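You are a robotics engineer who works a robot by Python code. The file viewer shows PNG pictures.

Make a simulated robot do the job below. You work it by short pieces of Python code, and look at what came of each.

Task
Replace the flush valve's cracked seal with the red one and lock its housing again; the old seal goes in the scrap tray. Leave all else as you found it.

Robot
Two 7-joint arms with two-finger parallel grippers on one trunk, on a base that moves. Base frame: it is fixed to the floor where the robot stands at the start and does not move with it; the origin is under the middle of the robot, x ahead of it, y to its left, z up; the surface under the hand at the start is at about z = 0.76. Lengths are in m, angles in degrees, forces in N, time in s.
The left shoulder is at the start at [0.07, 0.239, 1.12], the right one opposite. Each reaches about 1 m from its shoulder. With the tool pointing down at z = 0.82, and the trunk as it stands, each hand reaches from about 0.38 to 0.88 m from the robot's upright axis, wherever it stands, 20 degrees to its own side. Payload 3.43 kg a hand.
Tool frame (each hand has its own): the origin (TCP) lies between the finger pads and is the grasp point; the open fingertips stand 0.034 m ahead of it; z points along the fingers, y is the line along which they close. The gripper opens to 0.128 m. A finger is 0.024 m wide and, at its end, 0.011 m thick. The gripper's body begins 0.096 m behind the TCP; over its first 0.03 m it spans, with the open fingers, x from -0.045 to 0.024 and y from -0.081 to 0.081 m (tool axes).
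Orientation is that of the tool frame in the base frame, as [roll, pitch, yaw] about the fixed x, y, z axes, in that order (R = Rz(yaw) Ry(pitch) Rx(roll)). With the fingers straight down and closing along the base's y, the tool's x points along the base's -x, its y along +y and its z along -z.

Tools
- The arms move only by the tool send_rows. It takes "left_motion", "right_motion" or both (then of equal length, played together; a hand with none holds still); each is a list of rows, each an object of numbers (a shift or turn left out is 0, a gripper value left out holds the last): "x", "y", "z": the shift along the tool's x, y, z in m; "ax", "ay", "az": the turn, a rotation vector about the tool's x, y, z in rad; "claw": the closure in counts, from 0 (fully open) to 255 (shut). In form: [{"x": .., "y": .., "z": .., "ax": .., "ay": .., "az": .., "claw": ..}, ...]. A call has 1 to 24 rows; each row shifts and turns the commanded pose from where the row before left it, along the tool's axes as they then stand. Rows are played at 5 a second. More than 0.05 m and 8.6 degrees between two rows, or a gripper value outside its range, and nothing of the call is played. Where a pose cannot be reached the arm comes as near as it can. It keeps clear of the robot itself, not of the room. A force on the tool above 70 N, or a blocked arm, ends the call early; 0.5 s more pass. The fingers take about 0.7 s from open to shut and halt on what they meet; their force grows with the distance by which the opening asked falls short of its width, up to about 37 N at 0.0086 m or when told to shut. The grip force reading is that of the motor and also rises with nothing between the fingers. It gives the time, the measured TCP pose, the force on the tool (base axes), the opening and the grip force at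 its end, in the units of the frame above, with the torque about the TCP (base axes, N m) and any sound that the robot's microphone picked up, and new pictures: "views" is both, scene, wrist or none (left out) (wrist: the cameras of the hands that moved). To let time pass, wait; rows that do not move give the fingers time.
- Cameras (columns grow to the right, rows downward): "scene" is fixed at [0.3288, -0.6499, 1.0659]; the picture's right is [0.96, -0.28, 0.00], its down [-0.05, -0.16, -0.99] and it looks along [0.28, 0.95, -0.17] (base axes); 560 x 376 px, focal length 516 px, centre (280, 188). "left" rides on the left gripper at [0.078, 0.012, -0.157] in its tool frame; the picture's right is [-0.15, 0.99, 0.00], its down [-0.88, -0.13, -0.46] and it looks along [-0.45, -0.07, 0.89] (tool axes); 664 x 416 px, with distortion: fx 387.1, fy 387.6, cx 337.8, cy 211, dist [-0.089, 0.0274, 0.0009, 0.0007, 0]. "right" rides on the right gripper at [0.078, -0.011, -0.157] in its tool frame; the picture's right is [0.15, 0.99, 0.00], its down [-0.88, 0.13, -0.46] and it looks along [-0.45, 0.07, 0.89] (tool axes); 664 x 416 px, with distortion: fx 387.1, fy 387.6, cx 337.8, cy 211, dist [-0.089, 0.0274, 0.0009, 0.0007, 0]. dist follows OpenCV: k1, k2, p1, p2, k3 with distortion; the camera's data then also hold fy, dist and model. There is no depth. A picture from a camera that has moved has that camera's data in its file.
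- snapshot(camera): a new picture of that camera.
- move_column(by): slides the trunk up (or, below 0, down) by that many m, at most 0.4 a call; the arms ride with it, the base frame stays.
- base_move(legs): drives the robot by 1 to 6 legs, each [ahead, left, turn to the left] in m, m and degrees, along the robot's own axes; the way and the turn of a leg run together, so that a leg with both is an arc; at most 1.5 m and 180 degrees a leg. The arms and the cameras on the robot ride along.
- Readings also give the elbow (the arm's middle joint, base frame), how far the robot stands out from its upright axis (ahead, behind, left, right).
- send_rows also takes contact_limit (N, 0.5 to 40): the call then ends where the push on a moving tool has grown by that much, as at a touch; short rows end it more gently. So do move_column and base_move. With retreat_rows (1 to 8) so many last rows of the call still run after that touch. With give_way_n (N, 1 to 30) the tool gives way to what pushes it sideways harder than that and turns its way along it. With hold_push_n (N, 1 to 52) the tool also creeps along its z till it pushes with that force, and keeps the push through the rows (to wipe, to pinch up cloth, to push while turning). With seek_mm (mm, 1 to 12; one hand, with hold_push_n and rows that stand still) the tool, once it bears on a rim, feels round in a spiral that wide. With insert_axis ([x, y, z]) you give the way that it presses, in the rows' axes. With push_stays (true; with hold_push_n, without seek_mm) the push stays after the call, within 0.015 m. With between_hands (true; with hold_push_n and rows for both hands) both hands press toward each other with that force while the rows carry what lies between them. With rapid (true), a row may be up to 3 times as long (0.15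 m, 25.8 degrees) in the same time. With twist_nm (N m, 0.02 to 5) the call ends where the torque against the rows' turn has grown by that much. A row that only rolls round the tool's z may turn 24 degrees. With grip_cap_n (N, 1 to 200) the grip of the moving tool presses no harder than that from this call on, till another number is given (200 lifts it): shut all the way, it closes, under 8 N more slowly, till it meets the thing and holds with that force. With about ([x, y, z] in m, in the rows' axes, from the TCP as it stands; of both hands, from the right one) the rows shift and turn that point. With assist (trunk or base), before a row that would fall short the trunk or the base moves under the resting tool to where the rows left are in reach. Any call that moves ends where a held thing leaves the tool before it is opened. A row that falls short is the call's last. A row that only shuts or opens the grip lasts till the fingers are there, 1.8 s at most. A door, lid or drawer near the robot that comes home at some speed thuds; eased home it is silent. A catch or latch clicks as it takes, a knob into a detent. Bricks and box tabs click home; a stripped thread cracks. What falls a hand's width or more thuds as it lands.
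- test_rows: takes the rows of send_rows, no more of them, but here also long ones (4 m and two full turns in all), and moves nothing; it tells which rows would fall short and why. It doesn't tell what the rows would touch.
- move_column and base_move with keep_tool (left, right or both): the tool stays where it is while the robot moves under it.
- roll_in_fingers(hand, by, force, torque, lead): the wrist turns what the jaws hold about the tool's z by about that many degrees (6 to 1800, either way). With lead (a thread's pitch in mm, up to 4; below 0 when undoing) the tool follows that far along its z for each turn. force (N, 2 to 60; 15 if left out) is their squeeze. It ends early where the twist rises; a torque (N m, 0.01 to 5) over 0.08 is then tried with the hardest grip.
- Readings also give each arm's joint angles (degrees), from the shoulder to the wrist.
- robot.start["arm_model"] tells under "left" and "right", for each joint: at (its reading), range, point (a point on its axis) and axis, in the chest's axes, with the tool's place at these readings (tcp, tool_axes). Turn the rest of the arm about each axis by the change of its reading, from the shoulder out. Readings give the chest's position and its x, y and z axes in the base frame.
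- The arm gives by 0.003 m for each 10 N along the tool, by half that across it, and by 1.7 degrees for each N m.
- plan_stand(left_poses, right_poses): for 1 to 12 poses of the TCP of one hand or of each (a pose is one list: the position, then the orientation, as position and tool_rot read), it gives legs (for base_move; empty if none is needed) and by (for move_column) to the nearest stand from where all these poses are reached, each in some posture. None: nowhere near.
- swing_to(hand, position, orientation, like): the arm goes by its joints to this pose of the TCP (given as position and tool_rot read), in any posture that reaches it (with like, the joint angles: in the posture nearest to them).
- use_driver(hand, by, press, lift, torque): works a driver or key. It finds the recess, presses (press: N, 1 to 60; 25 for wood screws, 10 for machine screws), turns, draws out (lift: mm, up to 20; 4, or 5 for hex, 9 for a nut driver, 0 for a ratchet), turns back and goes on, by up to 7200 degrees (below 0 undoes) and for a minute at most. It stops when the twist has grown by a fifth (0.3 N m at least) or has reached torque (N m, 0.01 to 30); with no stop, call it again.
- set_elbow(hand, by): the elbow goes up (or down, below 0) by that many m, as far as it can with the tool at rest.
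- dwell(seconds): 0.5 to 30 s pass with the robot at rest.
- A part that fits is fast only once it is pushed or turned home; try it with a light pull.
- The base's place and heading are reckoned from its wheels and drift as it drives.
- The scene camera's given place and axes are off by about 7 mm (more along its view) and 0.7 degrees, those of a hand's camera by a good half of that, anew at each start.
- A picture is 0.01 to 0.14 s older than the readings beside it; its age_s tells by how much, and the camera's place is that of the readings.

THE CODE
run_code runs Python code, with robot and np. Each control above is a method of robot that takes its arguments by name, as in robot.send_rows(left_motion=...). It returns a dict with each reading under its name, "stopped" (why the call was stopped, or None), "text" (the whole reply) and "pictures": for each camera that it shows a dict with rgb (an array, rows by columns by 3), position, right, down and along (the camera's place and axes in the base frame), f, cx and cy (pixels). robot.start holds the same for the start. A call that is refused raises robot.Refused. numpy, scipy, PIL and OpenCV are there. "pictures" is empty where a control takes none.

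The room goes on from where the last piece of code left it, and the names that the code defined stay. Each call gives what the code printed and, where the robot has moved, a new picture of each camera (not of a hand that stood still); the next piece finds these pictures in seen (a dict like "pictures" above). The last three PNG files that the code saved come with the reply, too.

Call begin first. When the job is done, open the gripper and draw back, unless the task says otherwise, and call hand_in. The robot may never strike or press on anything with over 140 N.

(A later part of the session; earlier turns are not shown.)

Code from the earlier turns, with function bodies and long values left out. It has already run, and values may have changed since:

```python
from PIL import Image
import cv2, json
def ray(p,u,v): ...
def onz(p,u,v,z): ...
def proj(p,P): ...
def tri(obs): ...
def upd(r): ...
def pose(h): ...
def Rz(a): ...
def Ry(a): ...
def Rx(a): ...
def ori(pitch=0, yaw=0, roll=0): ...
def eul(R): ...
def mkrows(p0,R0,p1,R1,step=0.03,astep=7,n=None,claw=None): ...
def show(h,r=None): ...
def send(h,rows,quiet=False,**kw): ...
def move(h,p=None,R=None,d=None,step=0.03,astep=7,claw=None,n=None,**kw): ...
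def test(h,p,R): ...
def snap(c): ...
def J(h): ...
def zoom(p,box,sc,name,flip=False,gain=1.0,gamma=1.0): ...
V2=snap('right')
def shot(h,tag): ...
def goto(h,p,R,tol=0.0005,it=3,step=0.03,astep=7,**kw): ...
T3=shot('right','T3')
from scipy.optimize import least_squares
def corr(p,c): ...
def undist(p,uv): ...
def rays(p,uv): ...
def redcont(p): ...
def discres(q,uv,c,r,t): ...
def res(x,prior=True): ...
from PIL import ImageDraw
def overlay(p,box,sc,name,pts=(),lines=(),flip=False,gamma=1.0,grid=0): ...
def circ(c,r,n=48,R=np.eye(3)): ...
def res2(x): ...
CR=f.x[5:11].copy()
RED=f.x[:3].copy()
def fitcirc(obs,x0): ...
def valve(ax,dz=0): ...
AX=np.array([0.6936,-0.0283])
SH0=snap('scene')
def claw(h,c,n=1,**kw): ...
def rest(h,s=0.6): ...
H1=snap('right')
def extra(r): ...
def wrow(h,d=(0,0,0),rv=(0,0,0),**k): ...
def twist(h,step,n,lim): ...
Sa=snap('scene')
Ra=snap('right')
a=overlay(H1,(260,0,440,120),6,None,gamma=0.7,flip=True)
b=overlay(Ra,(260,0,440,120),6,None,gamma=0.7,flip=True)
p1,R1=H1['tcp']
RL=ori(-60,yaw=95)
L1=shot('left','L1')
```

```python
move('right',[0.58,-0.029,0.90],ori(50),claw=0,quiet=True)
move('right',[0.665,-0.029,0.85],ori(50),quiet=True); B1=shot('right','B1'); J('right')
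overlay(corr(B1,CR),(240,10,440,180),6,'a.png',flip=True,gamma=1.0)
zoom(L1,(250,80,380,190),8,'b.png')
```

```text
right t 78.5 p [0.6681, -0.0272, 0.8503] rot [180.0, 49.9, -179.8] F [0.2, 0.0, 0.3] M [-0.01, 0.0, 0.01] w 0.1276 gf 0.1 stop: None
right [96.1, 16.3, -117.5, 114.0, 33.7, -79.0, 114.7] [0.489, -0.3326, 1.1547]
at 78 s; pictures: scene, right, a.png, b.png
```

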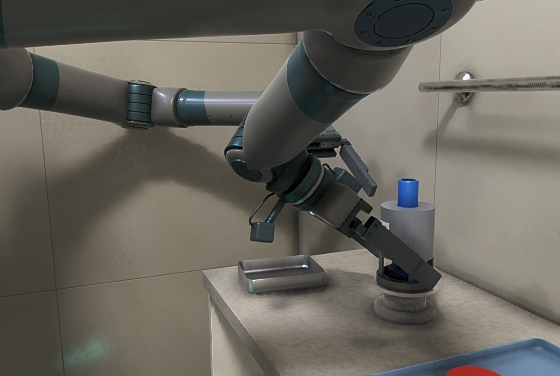

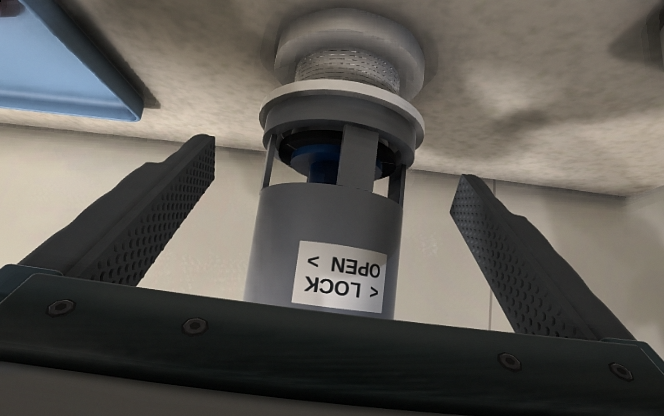

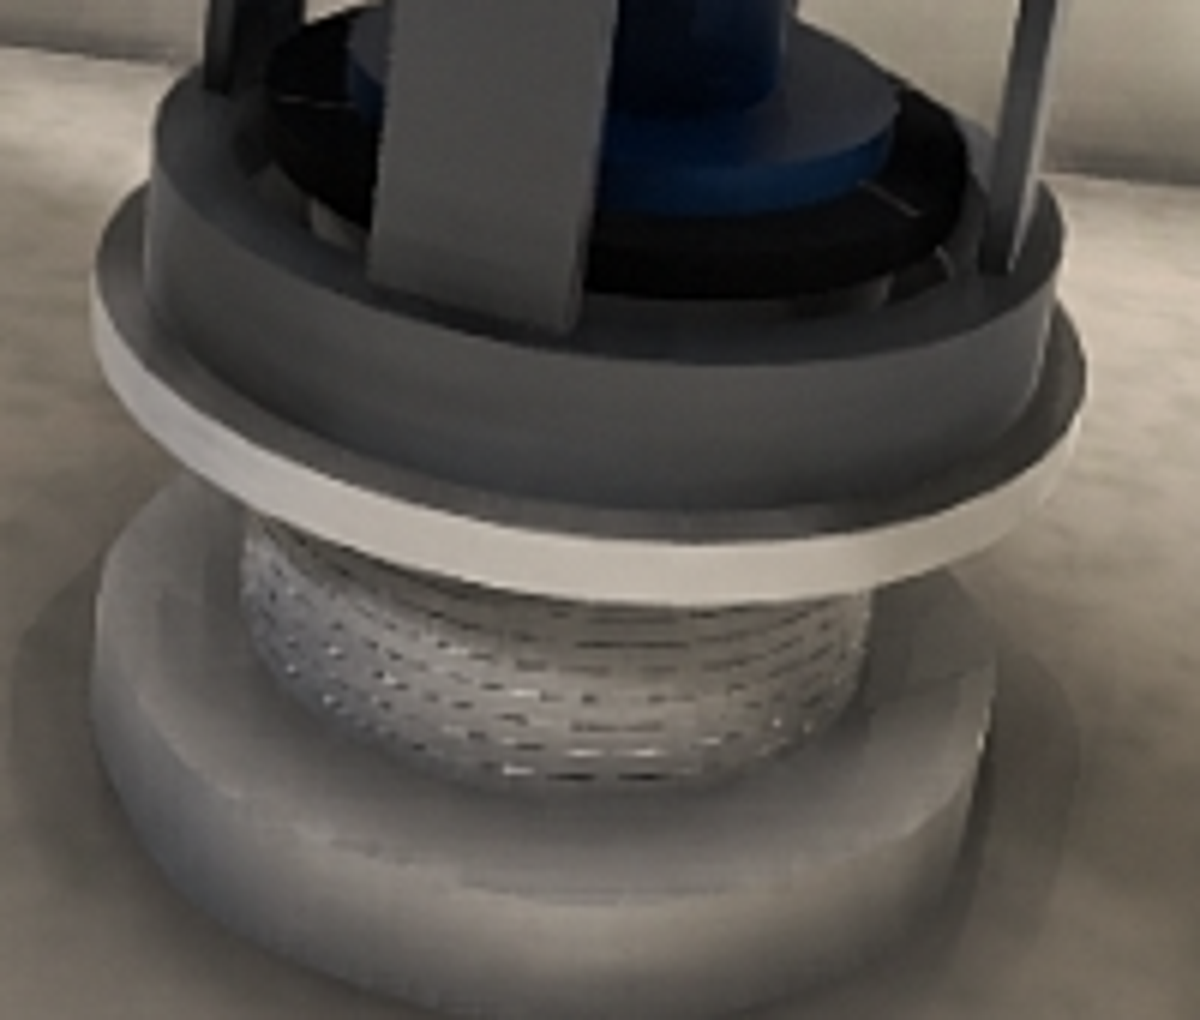

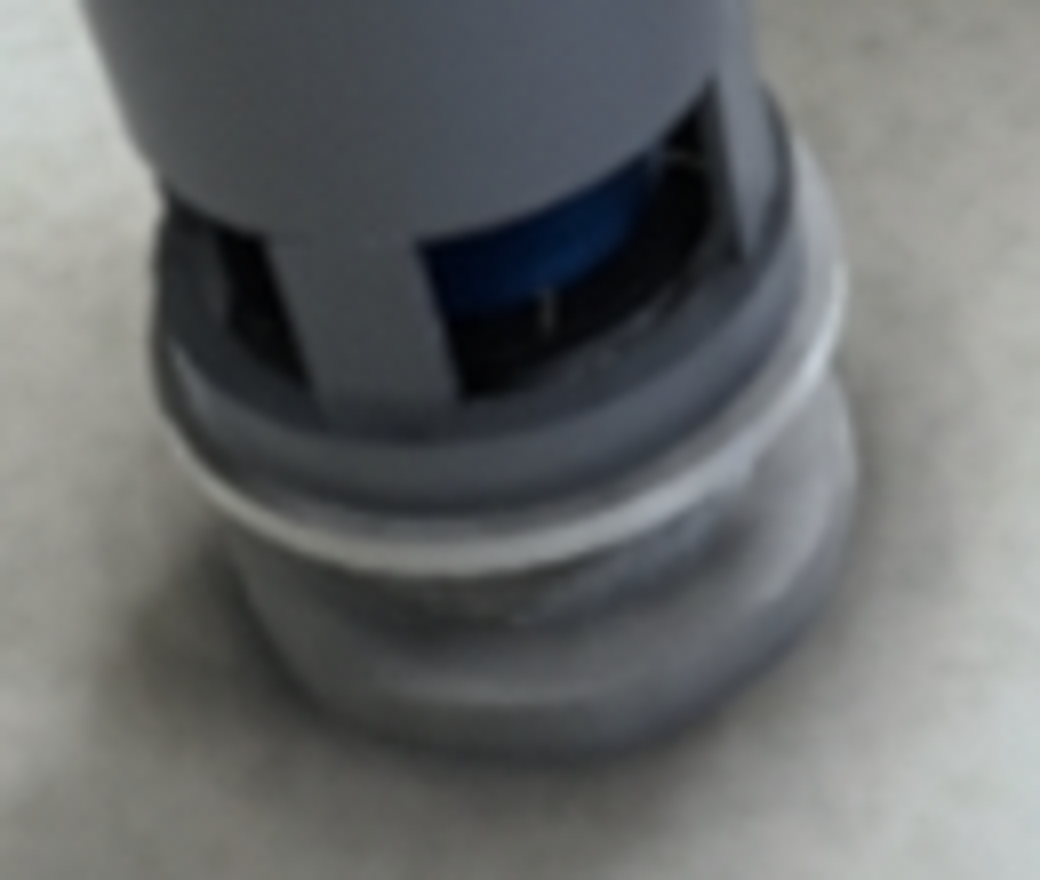

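```python
def rect(q,c,z,half=0.06,n=480,gamma=1.0,rings=(),norm=False):
    g=np.linspace(half,-half,n); X,Y=np.meshgrid(g,g,indexing='ij')
    P=np.stack([c[0]+X.ravel(),c[1]+Y.ravel(),np.full(X.size,z)],1)
    uv=proj(q,P).reshape(n,n,2).astype(np.float32)
    a=cv2.remap(q['rgb'],uv[...,0],uv[...,1],cv2.INTER_CUBIC).astype(float)/255
    if norm:
        lo,hi=np.percentile(a,[15,98]); a=np.clip((a-lo)/(hi-lo),0,1)
    im=Image.fromarray((a**gamma*255).astype(np.uint8)); dr=ImageDraw.Draw(im)
    for r in rings:
        k=r/half*n/2
        for t in np.radians(np.arange(0,360,10)):
            x,y=n/2+k*np.sin(t),n/2+k*np.cos(t); dr.ellipse([x-1,y-1,x+1,y+1],fill='lime')
    dr.line([(n/2-5,n/2),(n/2+5,n/2)],fill='lime');dr.line([(n/2,n/2-5),(n/2,n/2+5)],fill='lime')
    return np.array(im)
row1=[rect(corr(p,CR),AX,0.7745,rings=[0.042],norm=True) for p in (B1,V2,T3)]
row2=[rect(corr(p,CR),AX,0.7605,rings=[0.042],norm=True) for p in (B1,H1,T3)]
Image.fromarray(np.vstack([np.hstack(row1),np.hstack(row2)])).save('a.png')
overlay(corr(B1,CR),(240,0,440,180),6,'b.png',flip=True,lines=[circ([*AX,z],r) for z,r in [(0.76,0.042),(0.7745,0.042),(0.7745,0.028),(0.797,0.043),(0.801,0.043),(0.801,0.039),(0.814,0.039)]])
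```

```text
at 78 s; pictures: a.png, b.png
```

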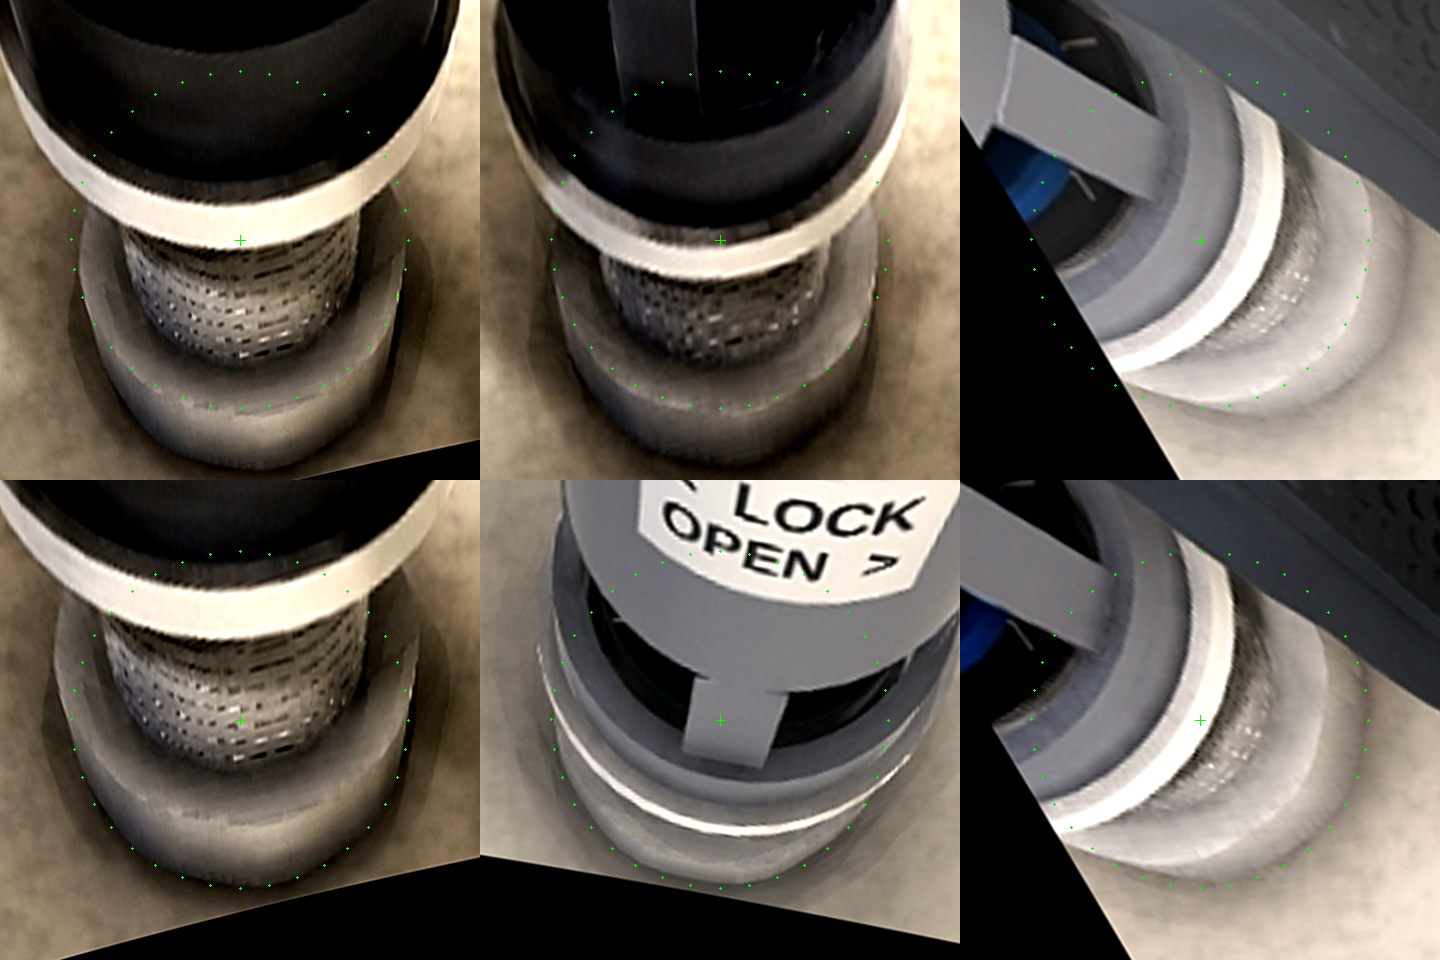

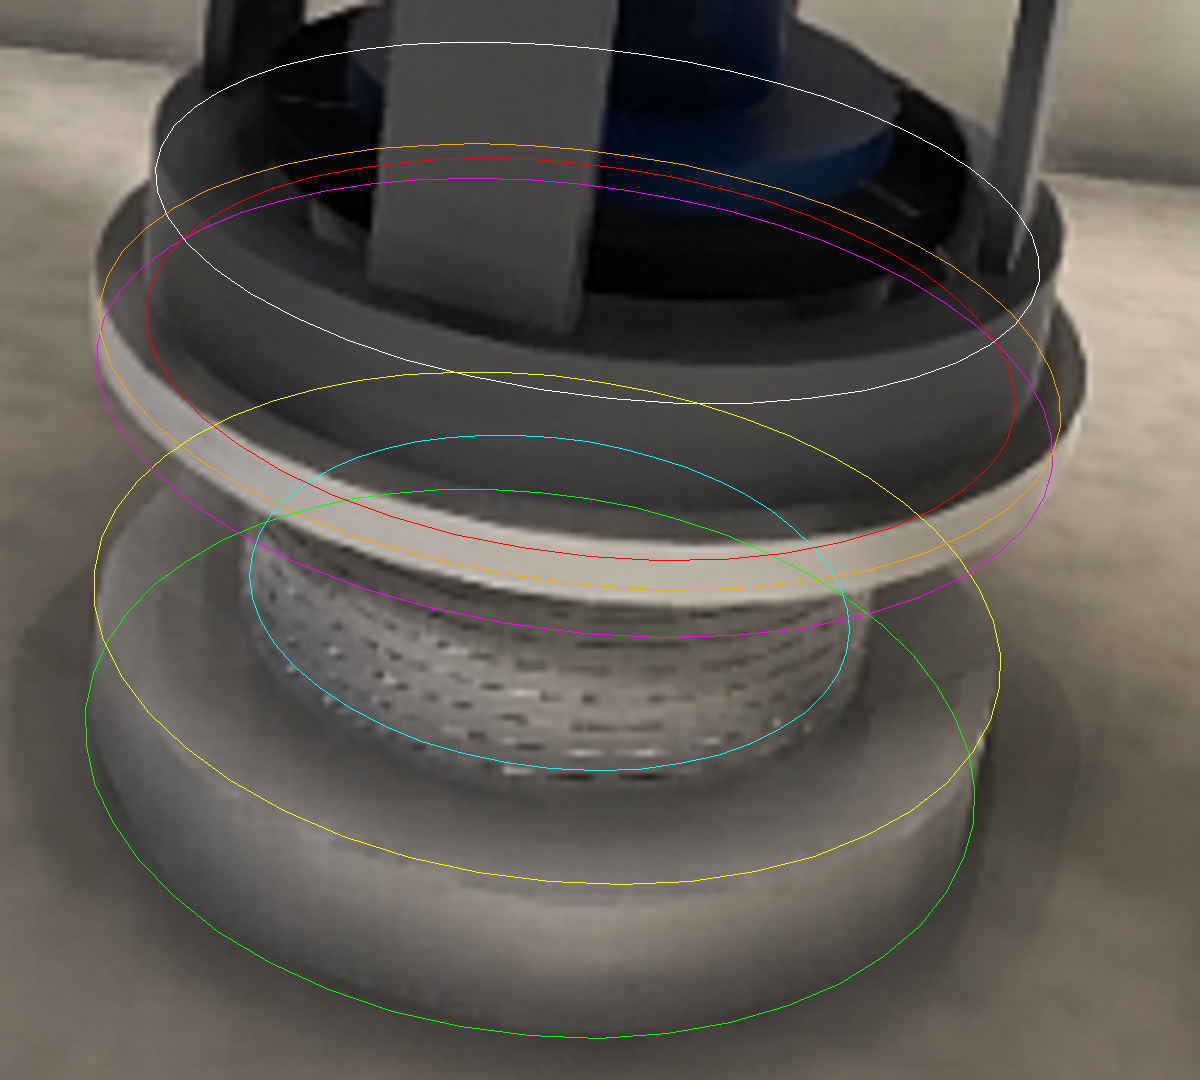

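```python
move('right',[0.57,-0.04,0.92],ori(45),quiet=True)
move('right',[0.56,-0.08,0.98],ori(25,yaw=15),quiet=True); R5=shot('right','R5')
move('left',[0.60,0.17,0.92],ori(-20,yaw=80),quiet=True); L2=shot('left','L2');J('left')
move('left',[0.68,0.10,0.97],ori(-45,yaw=90),quiet=True); L3=shot('left','L3');J('left')
RL=ori(-65,yaw=90)
move('left',[0.69,0.10,0.855],RL,quiet=True); L4=shot('left','L4');J('left')
Image.fromarray(np.vstack([np.hstack([R5['rgb'],L2['rgb']]),np.hstack([L3['rgb'],L1['rgb']])])).save('a.png')
```

```text
right t 81.9 p [0.558, -0.0783, 0.9815] rot [-179.7, 24.9, -164.9] F [-0.2, -0.1, -0.7] M [-0.04, 0.0, 0.02] w 0.1276 gf 0.0 stop: None
left t 84.3 p [0.5988, 0.17, 0.921] rot [-180.0, -20.0, -99.9] F [0.4, 0.2, -0.2] M [0.03, 0.01, 0.02] w 0.128 gf 0.1 stop: None
left [92.7, 44.3, -91.9, 101.7, 105.5, -75.0, 135.6] [0.3995, 0.5149, 1.1451]
left t 86.1 p [0.6797, 0.1014, 0.9684] rot [179.9, -45.1, -89.9] F [-0.1, 0.4, -0.1] M [0.01, 0.02, 0.03] w 0.128 gf 0.1 stop: None
left [85.1, 39.6, -80.7, 86.6, 118.6, -63.9, 130.4] [0.4192, 0.4874, 1.1066]
left t 87.8 p [0.6916, 0.1009, 0.8569] rot [-179.7, -64.9, -90.1] F [-0.2, -0.5, 0.1] M [0.01, 0.02, 0.03] w 0.128 gf 0.1 stop: None
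left [63.2, 38.3, -69.5, 76.7, 130.3, -57.6, 104.5] [0.3902, 0.4821, 0.9834]
at 88 s; pictures: scene, right, left, a.png
```

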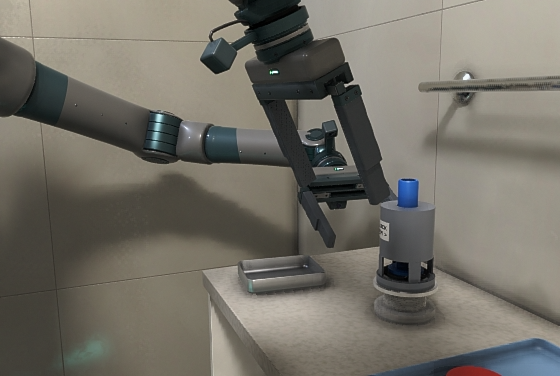

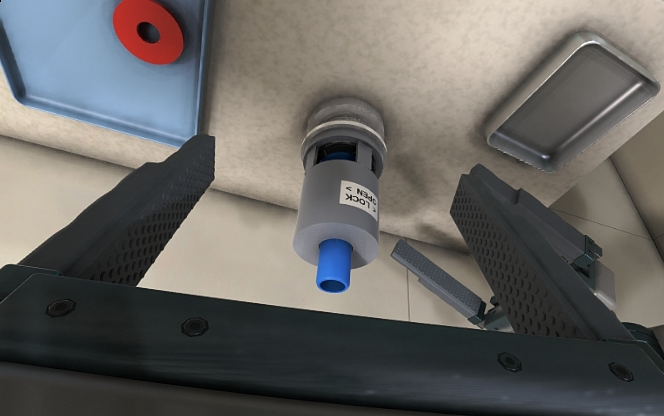

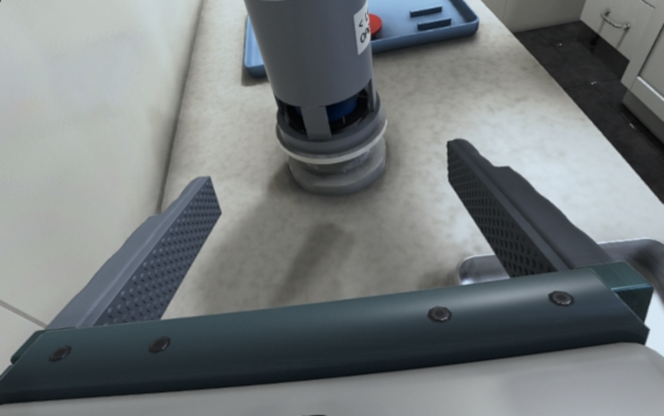

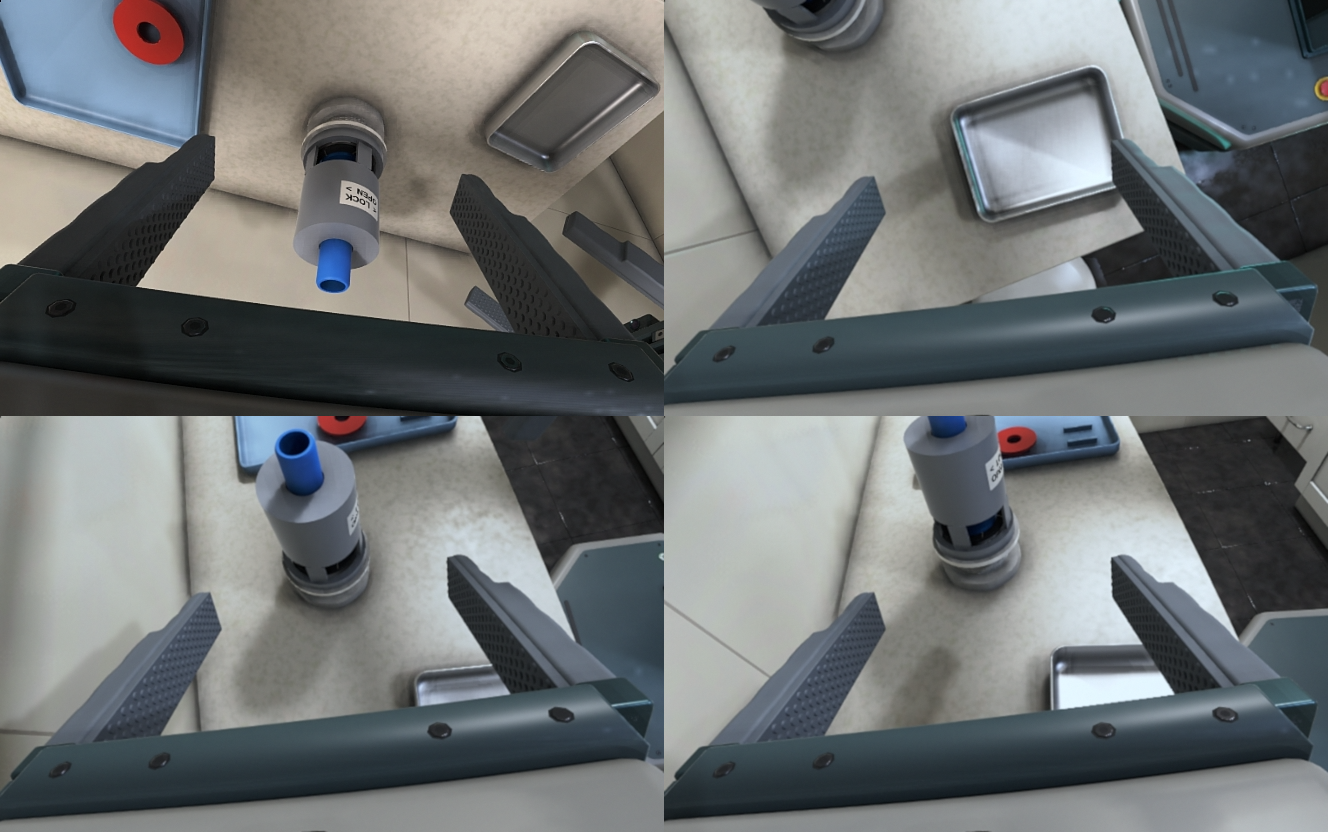

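```python
q=corr(R5,CR)
print('tube top now',onz(q,332.5,285.5,0.9494))
for a,b in [((q,487,139),(L2,286,106)),((q,555,173),(L2,316,222)),((q,583,31),(L2,438,65))]: print(tri([a,b]))
def tipsof(p,w=0.128):
    pp,RR=p['tcp']; return np.array([[sx*0.012,sy*w/2,0.034] for sx in(-1,1) for sy in(-1,1)])@RR.T+pp
print(proj(L4,tipsof(L4)))
def valve(ax,dz=0): return [circ([*ax,z+dz],r) for z,r in [(0.9494,0.011),(0.914,0.036),(0.846,0.036),(0.817,0.0395),(0.805,0.044),(0.801,0.044),(0.76,0.042)]]
AX1=onz(q,332.5,285.5,0.9494)[:2]
a=overlay(L3,(240,0,400,200),4,None,lines=valve(AX1),grid=10); b=overlay(L4,(250,0,410,200),4,None,lines=valve(AX1),grid=10)
Image.fromarray(np.hstack([a,b])).save('a.png')
a=overlay(L4,(170,150,250,230),8,None,pts=[tipsof(L4)],grid=10); b=overlay(L4,(420,120,500,200),8,None,pts=[tipsof(L4)],grid=10)
Image.fromarray(np.hstack([a,b])).save('b.png')
overlay(L1,(310,0,470,60),8,'c.png',grid=10,lines=[circ(RED,0.0303)],pts=[np.array([[0.5875,-0.257,0.774],[0.5486,-0.26,0.774],[0.585,-0.2235,0.774],[0.5464,-0.2263,0.774]])])
```

```text
tube top now [ 0.693  -0.0278  0.9494]
(array([0.6217, 0.096 , 0.7884]), [0.0025101270862925447, 0.002510127086292575])
(array([0.6258, 0.1901, 0.7909]), [0.004216834933556134, 0.004216834933556141])
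(array([0.4994, 0.0998, 0.7748]), [0.0007406190227837591, 0.0007406190227836838])
[[221.4536 214.2438]
 [454.3453 182.7966]
 [208.8843 174.3632]
 [453.5641 139.4685]]
at 88 s; pictures: a.png, b.png, c.png
```

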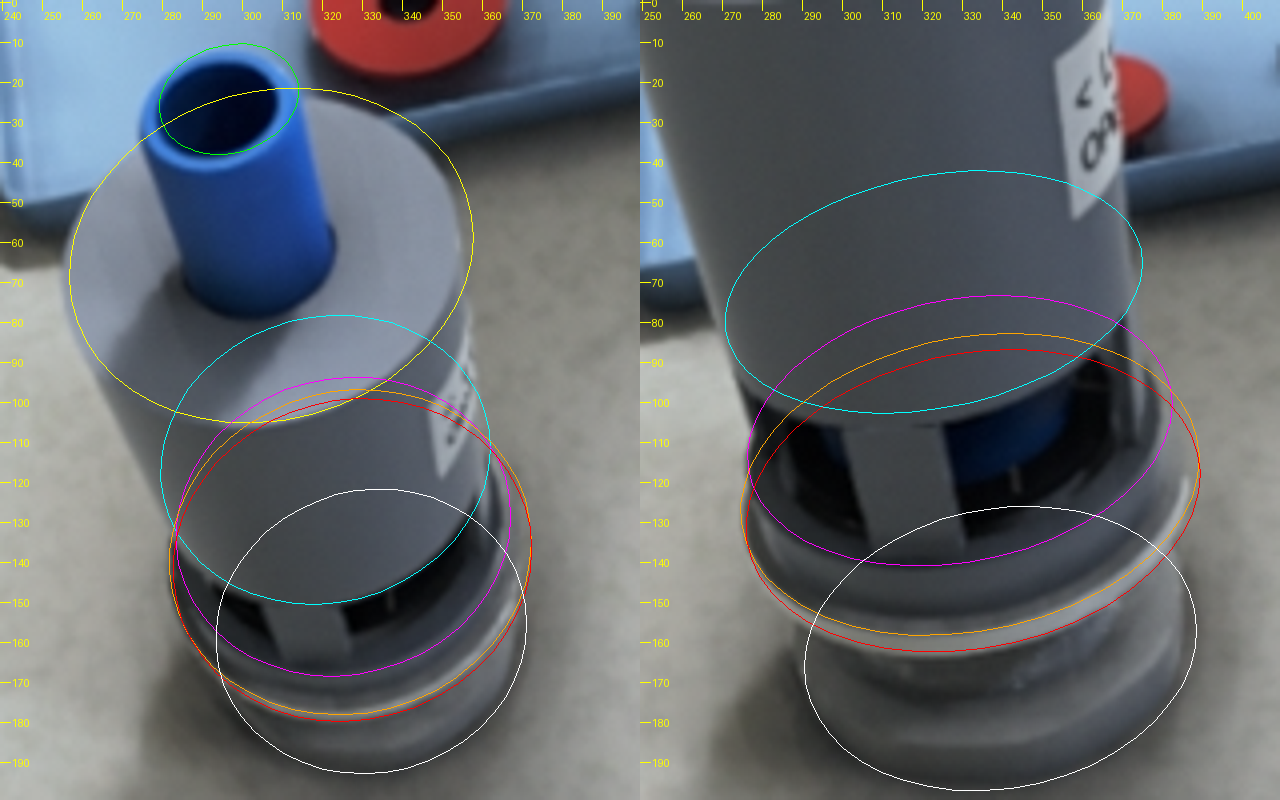

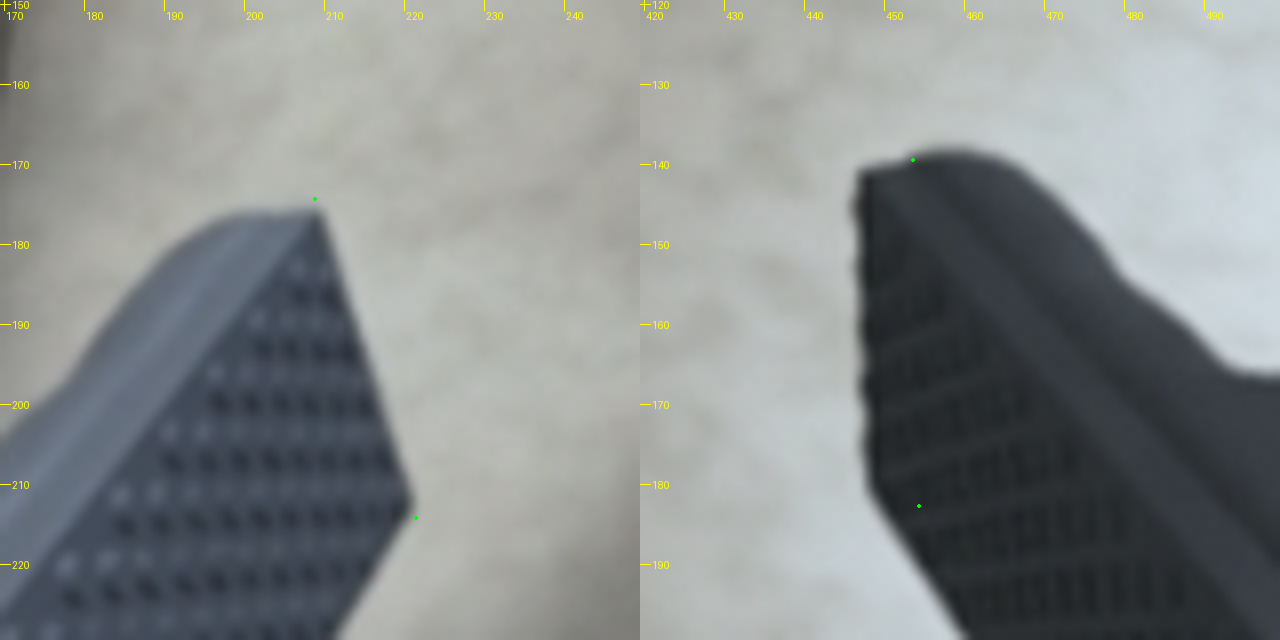

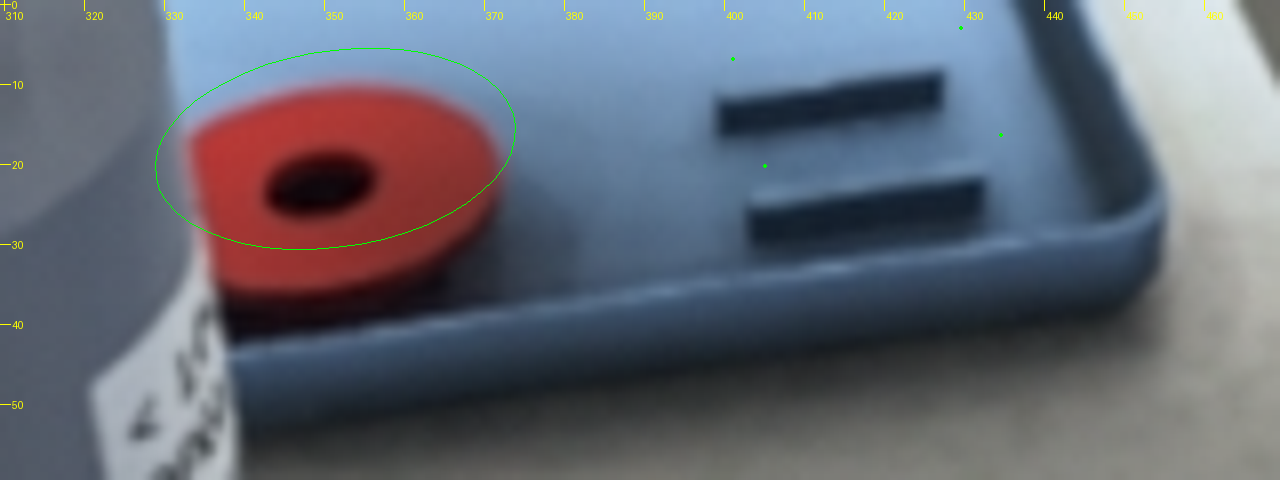

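```python
obsL=[(L4,tipsof(L4),np.array([(221.3,212),(448.2,181),(209.7,175.6),(446.7,140.7)])),
(L3,np.array([[*AX1,0.9494]]),np.array([(294,26.3)])),
(L1,np.array([RED,[0.5872,-0.2548,0.774],[0.5484,-0.2578,0.774],[0.5848,-0.2213,0.774],[0.5463,-0.2243,0.774]]),np.array([(349.7,22.4),(399,11.7),(427.3,8.3),(403,25.3),(432.5,21.5)]))]
def resL(c):
    return np.concatenate([(proj(corr(p,c),X)-uv).ravel()*0.7 for p,X,uv in obsL]+[c[:3]/0.003,c[3:]/np.radians(0.4)])
f=least_squares(resL,np.zeros(6),x_scale=1e-3); CL=f.x; print(CL,np.degrees(CL[3:]),f.fun.round(1))
q2=corr(L2,CL)
for a,b in [((q,487,139),(q2,286,106)),((q,555,173),(q2,316,222)),((q,583,31),(q2,438,65))]: print(tri([a,b]))
zL=RL[:,2]
PL=np.array([*AX1,0.799])-0.010*zL; print(PL)
move('left',PL-0.07*zL,RL,quiet=True);show('left')
goto('left',PL-0.03*zL,RL,tol=0.0015,step=0.01,contact_limit=4); L5=shot('left','L5');J('left')
overlay(corr(L5,CL),(180,60,500,280),3.5,'a.png',lines=valve(AX1))
```

```text
[ 0.0015  0.0024 -0.0049  0.0082  0.0011  0.0002] [0.4714 0.0623 0.0093] [-0.2  0.8  0.2  0.9 -0.6 -1.1  0.4 -0.6  0.6  1.  -0.1 -0.6  0.1  0.
  0.  -0.3 -0.  -0.3 -0.3 -0.4  0.5  0.8 -1.6  1.2  0.2  0. ]
(array([0.6203, 0.095 , 0.79  ]), [0.0020970849674499794, 0.002097084967449823])
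(array([0.625 , 0.1902, 0.7911]), [0.0034529986930523417, 0.0034529986930522776])
(array([0.4976, 0.0985, 0.7777]), [0.0006600993272556425, 0.0006600993272556299])
[ 0.693  -0.0187  0.8032]
left t 88.9 p [0.6905, 0.0434, 0.8322] rot [-179.9, -65.0, -90.1] F [-0.1, 0.3, -0.2] M [0.0, -0.02, 0.0] w 0.128 gf 0.1 stop: None
left t 91.0 p [0.6934, 0.0089, 0.8148] rot [-179.9, -65.0, -90.1] F [0.3, 0.2, 1.0] M [0.02, 0.03, 0.0] w 0.128 gf 0.0 stop: None
left t 91.5 p [0.6931, 0.0088, 0.8148] rot [-179.9, -65.0, -90.1] F [0.7, -0.8, 0.1] M [0.01, 0.0, 0.0] w 0.128 gf 0.0 stop: None
left [61.9, 29.3, -71.4, 74.1, 125.6, -51.5, 107.0] [0.4152, 0.4227, 0.9512]
at 92 s; pictures: scene, left, a.png
```

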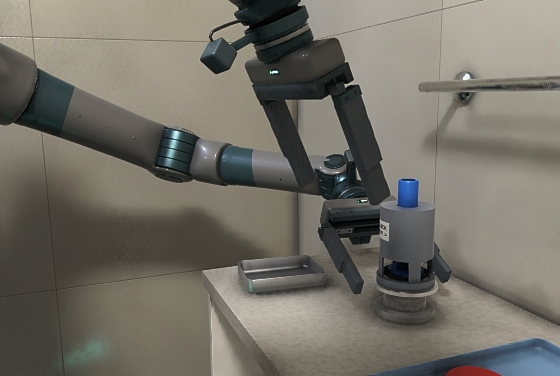

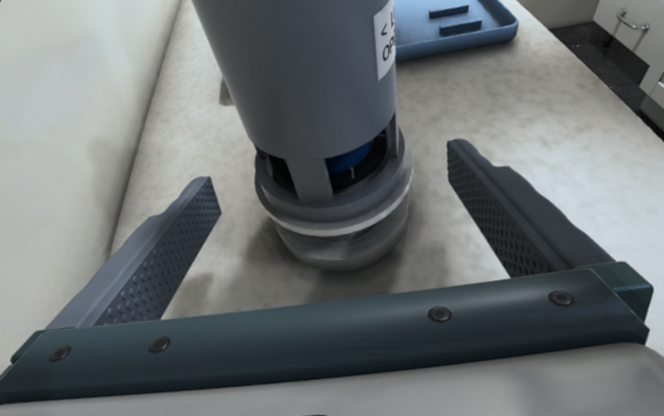

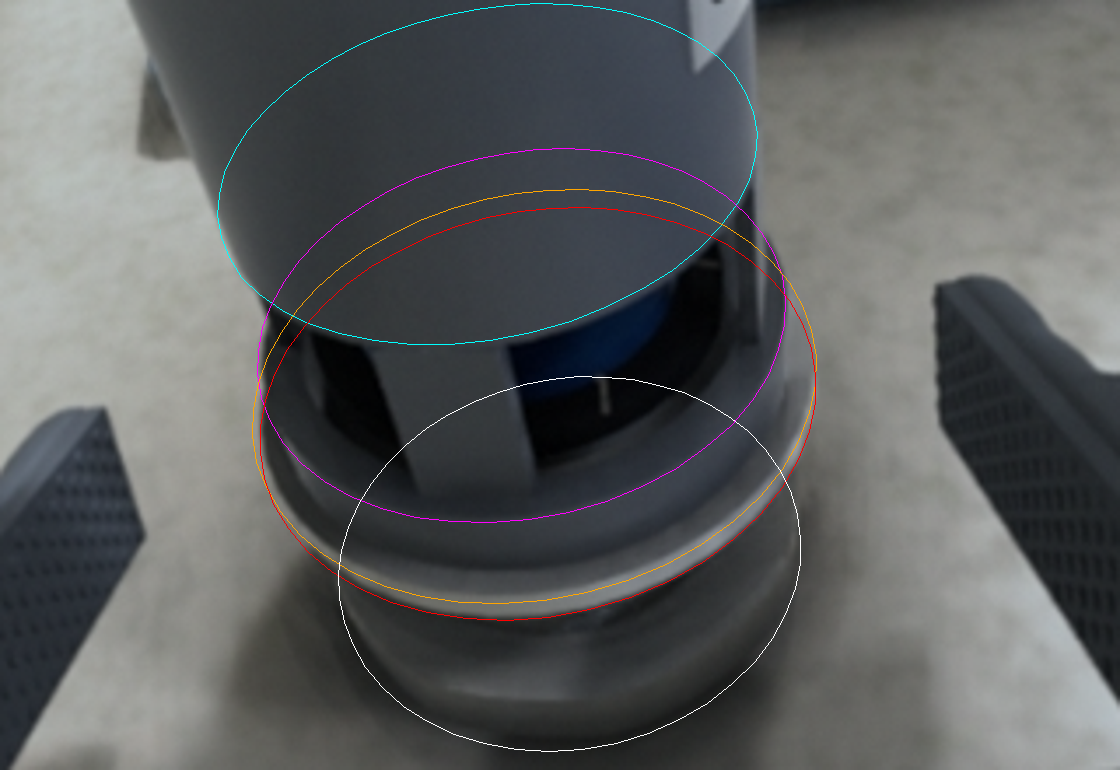

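```python
goto('left',PL,RL,tol=0.001,step=0.01,contact_limit=4)
claw('left',70); claw('left',84); rest('left'); claw('left',255); rest('left')
LG=pose('left')
R6=snap('right'); zoom(R6,(270,70,470,220),6,'a.png',flip=True,gamma=0.8)
```

```text
left t 95.2 p [0.6918, -0.0186, 0.8026] rot [179.8, -65.0, -89.7] F [0.3, 0.1, 0.2] M [0.0, 0.0, -0.02] w 0.128 gf 0.1 stop: None
left t 95.7 p [0.6918, -0.0183, 0.8025] rot [179.7, -65.0, -89.6] F [-0.5, 0.1, -0.1] M [0.02, -0.03, 0.0] w 0.093 gf 0.0 stop: None
left t 96.3 p [0.6917, -0.0186, 0.8028] rot [179.5, -65.0, -89.5] F [0.3, 1.6, 0.9] M [0.02, -0.03, 0.0] w 0.0862 gf 1.1 stop: None
left t 96.9 p [0.6916, -0.0188, 0.803] rot [179.6, -65.0, -89.5] F [0.2, 0.5, -0.5] M [0.03, 0.02, -0.02] w 0.0862 gf 1.4 stop: None
left t 97.5 p [0.6916, -0.0188, 0.803] rot [179.6, -65.0, -89.5] F [-1.3, 0.0, 0.4] M [0.0, -0.06, 0.01] w 0.0859 gf 36.0 stop: None
left t 98.1 p [0.6916, -0.0188, 0.803] rot [179.6, -65.0, -89.5] F [-0.8, -0.4, 0.0] M [0.0, -0.02, 0.02] w 0.0859 gf 35.8 stop: None
at 98 s; pictures: scene, left, a.png
```

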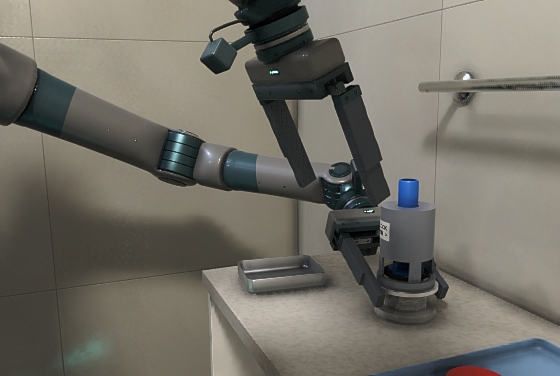

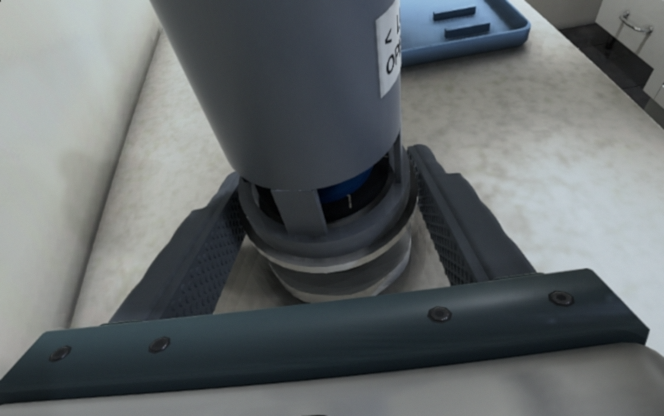

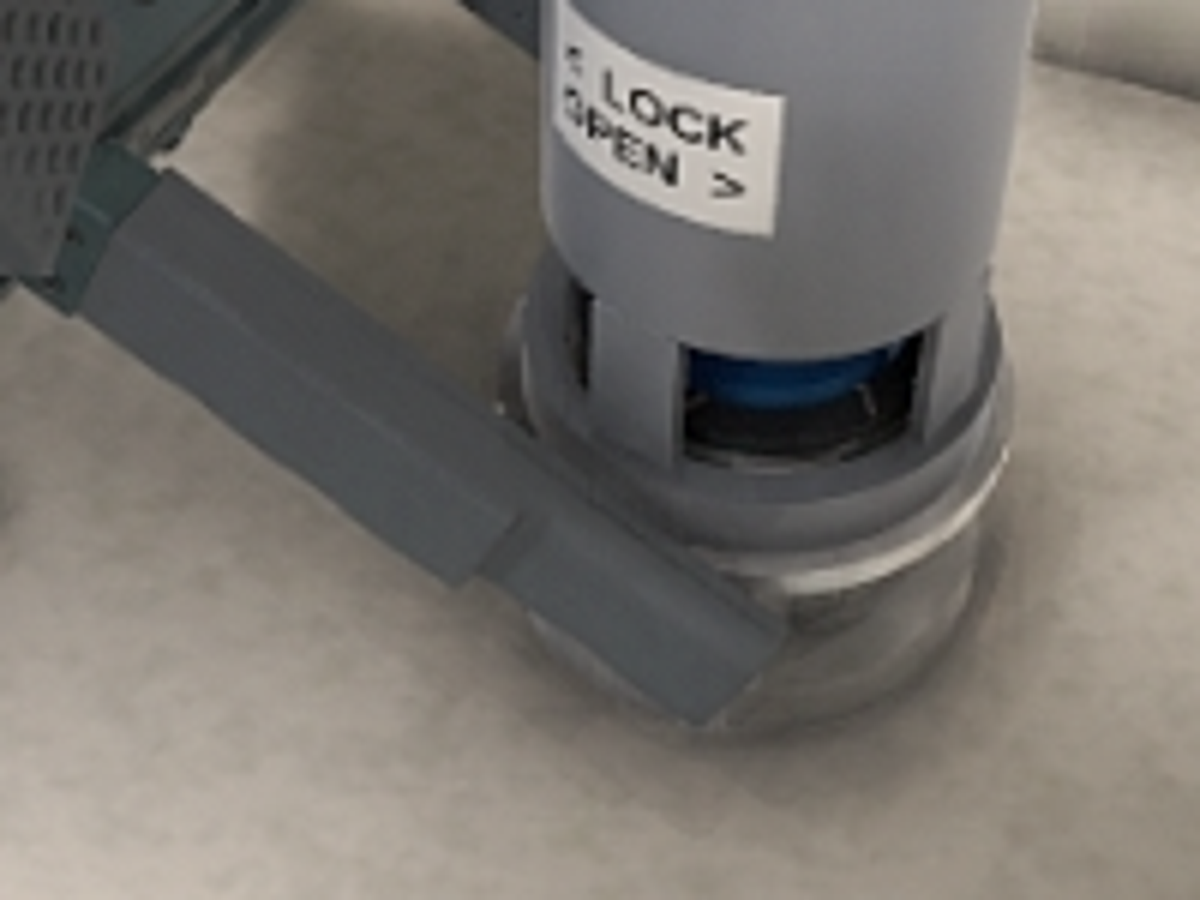

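```python
Rg=ori(25,yaw=0)
AX2=np.array([0.6917,-0.0278])
move('right',[0.65,-0.03,0.99],Rg,quiet=True)
move('right',[*AX2,0.96],Rg,claw=30,quiet=True); H2=shot('right','H2')
overlay(corr(H2,CR),(250,20,420,280),4,'a.png',lines=valve(AX2),grid=10)
test('right',[*AX2,0.892],Rg)
```

```text
right t 101.5 p [0.6924, -0.03, 0.9607] rot [-179.9, 25.0, 179.8] F [-0.2, 0.1, -0.4] M [0.01, 0.0, -0.01] w 0.1129 gf 0.0 stop: None
every row is in reach
at 101 s; pictures: scene, right, a.png
```

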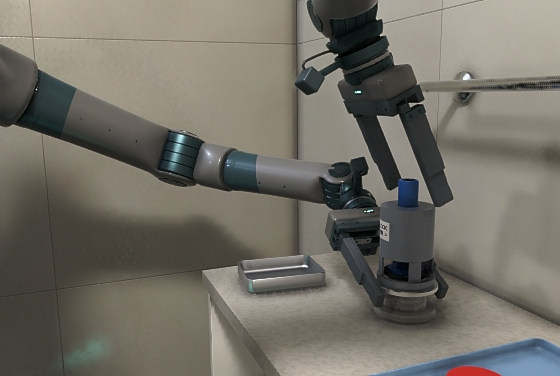

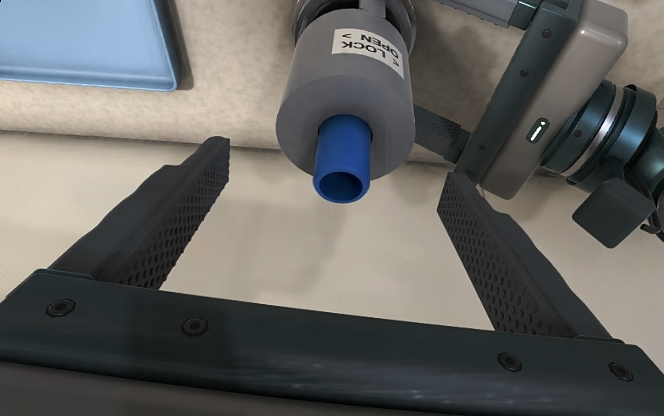

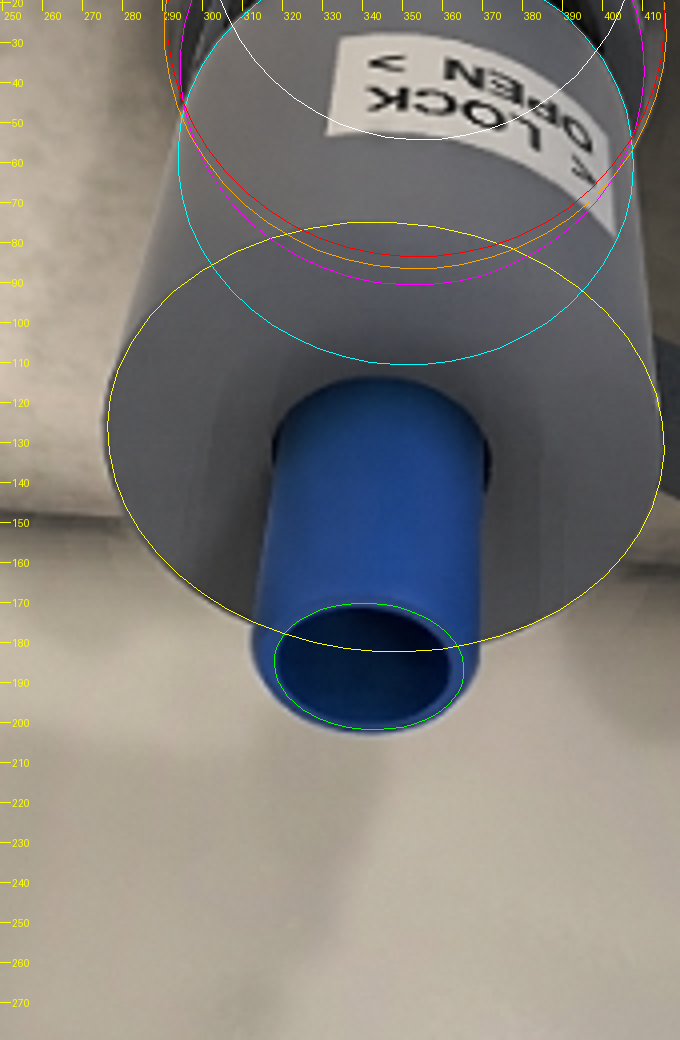

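```python
AX2=np.array([0.6920,-0.0282])
goto('right',[*AX2,0.892],Rg,tol=0.001,step=0.015,contact_limit=5)
claw('right',100); claw('right',114); rest('right'); claw('right',255); rest('right'); show('left')
H3=snap('right'); H3['tcp']=pose('right'); LH3=snap('left'); LH3['tcp']=pose('left')
```

```text
right t 106.4 p [0.6913, -0.028, 0.8911] rot [-180.0, 25.0, -179.7] F [-1.1, 0.3, -0.6] M [0.0, 0.0, 0.0] w 0.1129 gf 0.1 stop: None
right t 107.4 p [0.6909, -0.0284, 0.8911] rot [-180.0, 24.9, 179.8] F [0.5, -0.2, -0.6] M [0.0, -0.03, 0.01] w 0.0775 gf 0.1 stop: None
right t 108.0 p [0.691, -0.0283, 0.8911] rot [-179.9, 24.9, 179.8] F [0.6, -0.9, 0.1] M [0.0, 0.01, 0.03] w 0.0717 gf 3.9 stop: None
right t 108.6 p [0.691, -0.0281, 0.8911] rot [-179.9, 24.9, 179.8] F [0.0, -1.0, -0.5] M [0.02, 0.08, -0.04] w 0.0718 gf 3.0 stop: None
right t 109.2 p [0.6909, -0.0282, 0.8911] rot [-180.0, 24.9, 179.8] F [0.2, -0.2, -0.2] M [0.09, -0.08, -0.05] w 0.0715 gf 36.5 stop: None
right t 109.8 p [0.6909, -0.0283, 0.8911] rot [-180.0, 24.9, 179.8] F [1.1, -0.3, 0.5] M [-0.04, 0.1, 0.09] w 0.0715 gf 36.2 stop: None
left t 109.8 p [0.6909, -0.0169, 0.804] rot [179.6, -65.0, -89.5] F [-0.5, 0.7, 1.4] M [0.21, -0.25, -0.13] w 0.0859 gf 35.8 stop: None
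at 110 s; pictures: scene, right
```

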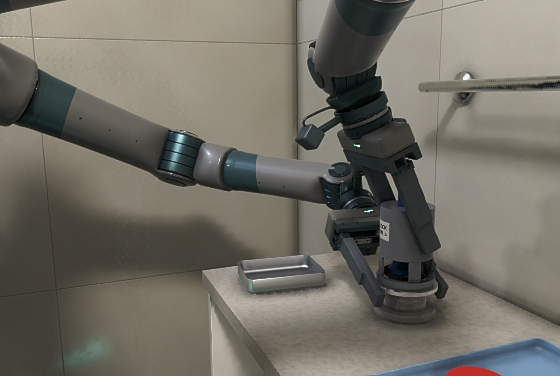

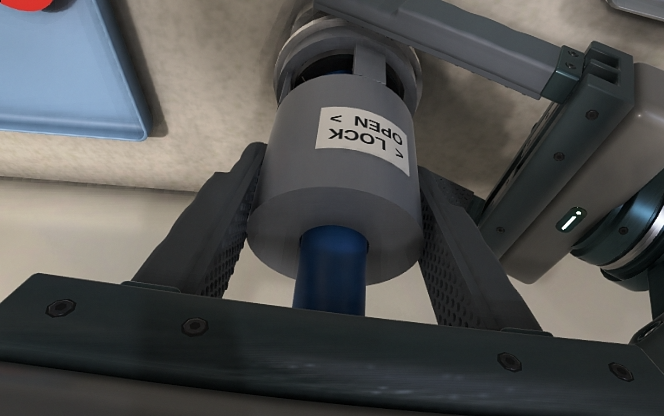

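```python
def twist(h,step,n,lim,other='left'):
    for i in range(n):
        r=send(h,[wrow(h,rv=(0,0,step))],twist_nm=lim,quiet=True)
        print(r['t'],r[h+'_position'],r[h+'_tool_rot'],'F',r[h+'_force'],'M',r[h+'_moment'],'| L',r[other+'_position'],r[other+'_tool_rot'],r[other+'_force'],r[other+'_moment']); extra(r)
        if r['stopped'] or abs(r[h+'_moment'][2])>lim or np.linalg.norm(r[h+'_force'])>20: break
    return r
r=twist('right',2,10,0.9)
LH4=snap('left'); LH4['tcp']=pose('left')
a=overlay(LH3,(220,110,440,310),3.5,None,gamma=0.7); b=overlay(LH4,(220,110,440,310),3.5,None,gamma=0.7)
Image.fromarray(np.hstack([a,b])).save('a.png')
```

```text
110.4 [0.6914, -0.0284, 0.8911] [179.9, 24.8, -179.1] F [0.1, -0.8, -0.1] M [0.0, 0.1, -0.44] | L [0.6913, -0.017, 0.804] [179.6, -65.1, -88.8] [-0.7, 0.1, 1.5] [0.12, -0.21, 0.35]
110.9 [0.6915, -0.0284, 0.8911] [-180.0, 24.8, -176.9] F [-0.4, -0.3, 0.5] M [-0.18, 0.12, -0.5] | L [0.6913, -0.017, 0.804] [179.6, -65.2, -88.7] [0.3, -0.7, 1.7] [0.27, -0.25, 0.54]
111.4 [0.692, -0.0285, 0.8923] [179.9, 24.9, -174.8] F [0.4, 2.5, 0.8] M [-0.27, 0.12, -0.47] | L [0.691, -0.0173, 0.8041] [179.5, -65.2, -88.7] [0.4, -1.1, 0.5] [0.27, -0.05, 0.48]
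112.0 [0.6922, -0.0283, 0.8923] [-180.0, 24.8, -173.0] F [1.0, 0.4, 0.5] M [0.32, -0.16, -0.49] | L [0.6912, -0.0173, 0.8041] [179.5, -65.2, -88.7] [-0.1, 0.8, 1.2] [-0.32, 0.16, 0.49]
112.5 [0.6919, -0.0283, 0.8923] [-180.0, 24.8, -170.8] F [2.2, 0.1, 0.0] M [0.32, -0.05, -0.43] | L [0.691, -0.0173, 0.804] [179.6, -65.2, -88.8] [-1.7, -0.2, 2.0] [-0.38, -0.18, 0.46]
113.0 [0.6921, -0.0281, 0.8923] [-180.0, 24.8, -169.0] F [0.8, 1.7, 0.0] M [0.26, -0.05, -0.43] | L [0.6911, -0.0171, 0.804] [179.6, -65.2, -88.9] [-0.2, 1.3, 0.2] [-0.27, -0.1, 0.39]
113.7 [0.6921, -0.028, 0.8924] [-180.0, 24.8, -166.4] F [0.3, 0.4, 2.4] M [0.09, 0.04, -0.3] | L [0.6912, -0.017, 0.804] [179.4, -65.2, -88.9] [0.8, 0.1, 1.4] [-0.23, -0.27, 0.27]
114.3 [0.6919, -0.0285, 0.8924] [179.9, 24.8, -164.6] F [0.9, 1.9, 2.6] M [0.3, -0.19, -0.31] | L [0.691, -0.0174, 0.8041] [179.4, -65.1, -89.0] [-0.1, 0.2, 0.2] [-0.29, 0.12, 0.36]
114.9 [0.6919, -0.0284, 0.8924] [179.9, 24.8, -162.6] F [-1.0, 0.6, 4.3] M [-0.35, 0.17, -0.26] | L [0.691, -0.0173, 0.804] [179.4, -65.1, -89.1] [0.2, -2.6, -0.3] [0.22, -0.05, 0.31]
115.4 [0.6919, -0.0283, 0.8925] [-180.0, 24.8, -160.3] F [-1.4, 0.2, 3.8] M [-0.24, -0.07, -0.23] | L [0.691, -0.0172, 0.804] [179.4, -65.1, -89.1] [0.3, -0.6, 0.1] [0.06, 0.23, 0.3]
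at 115 s; pictures: scene, right, a.png
```

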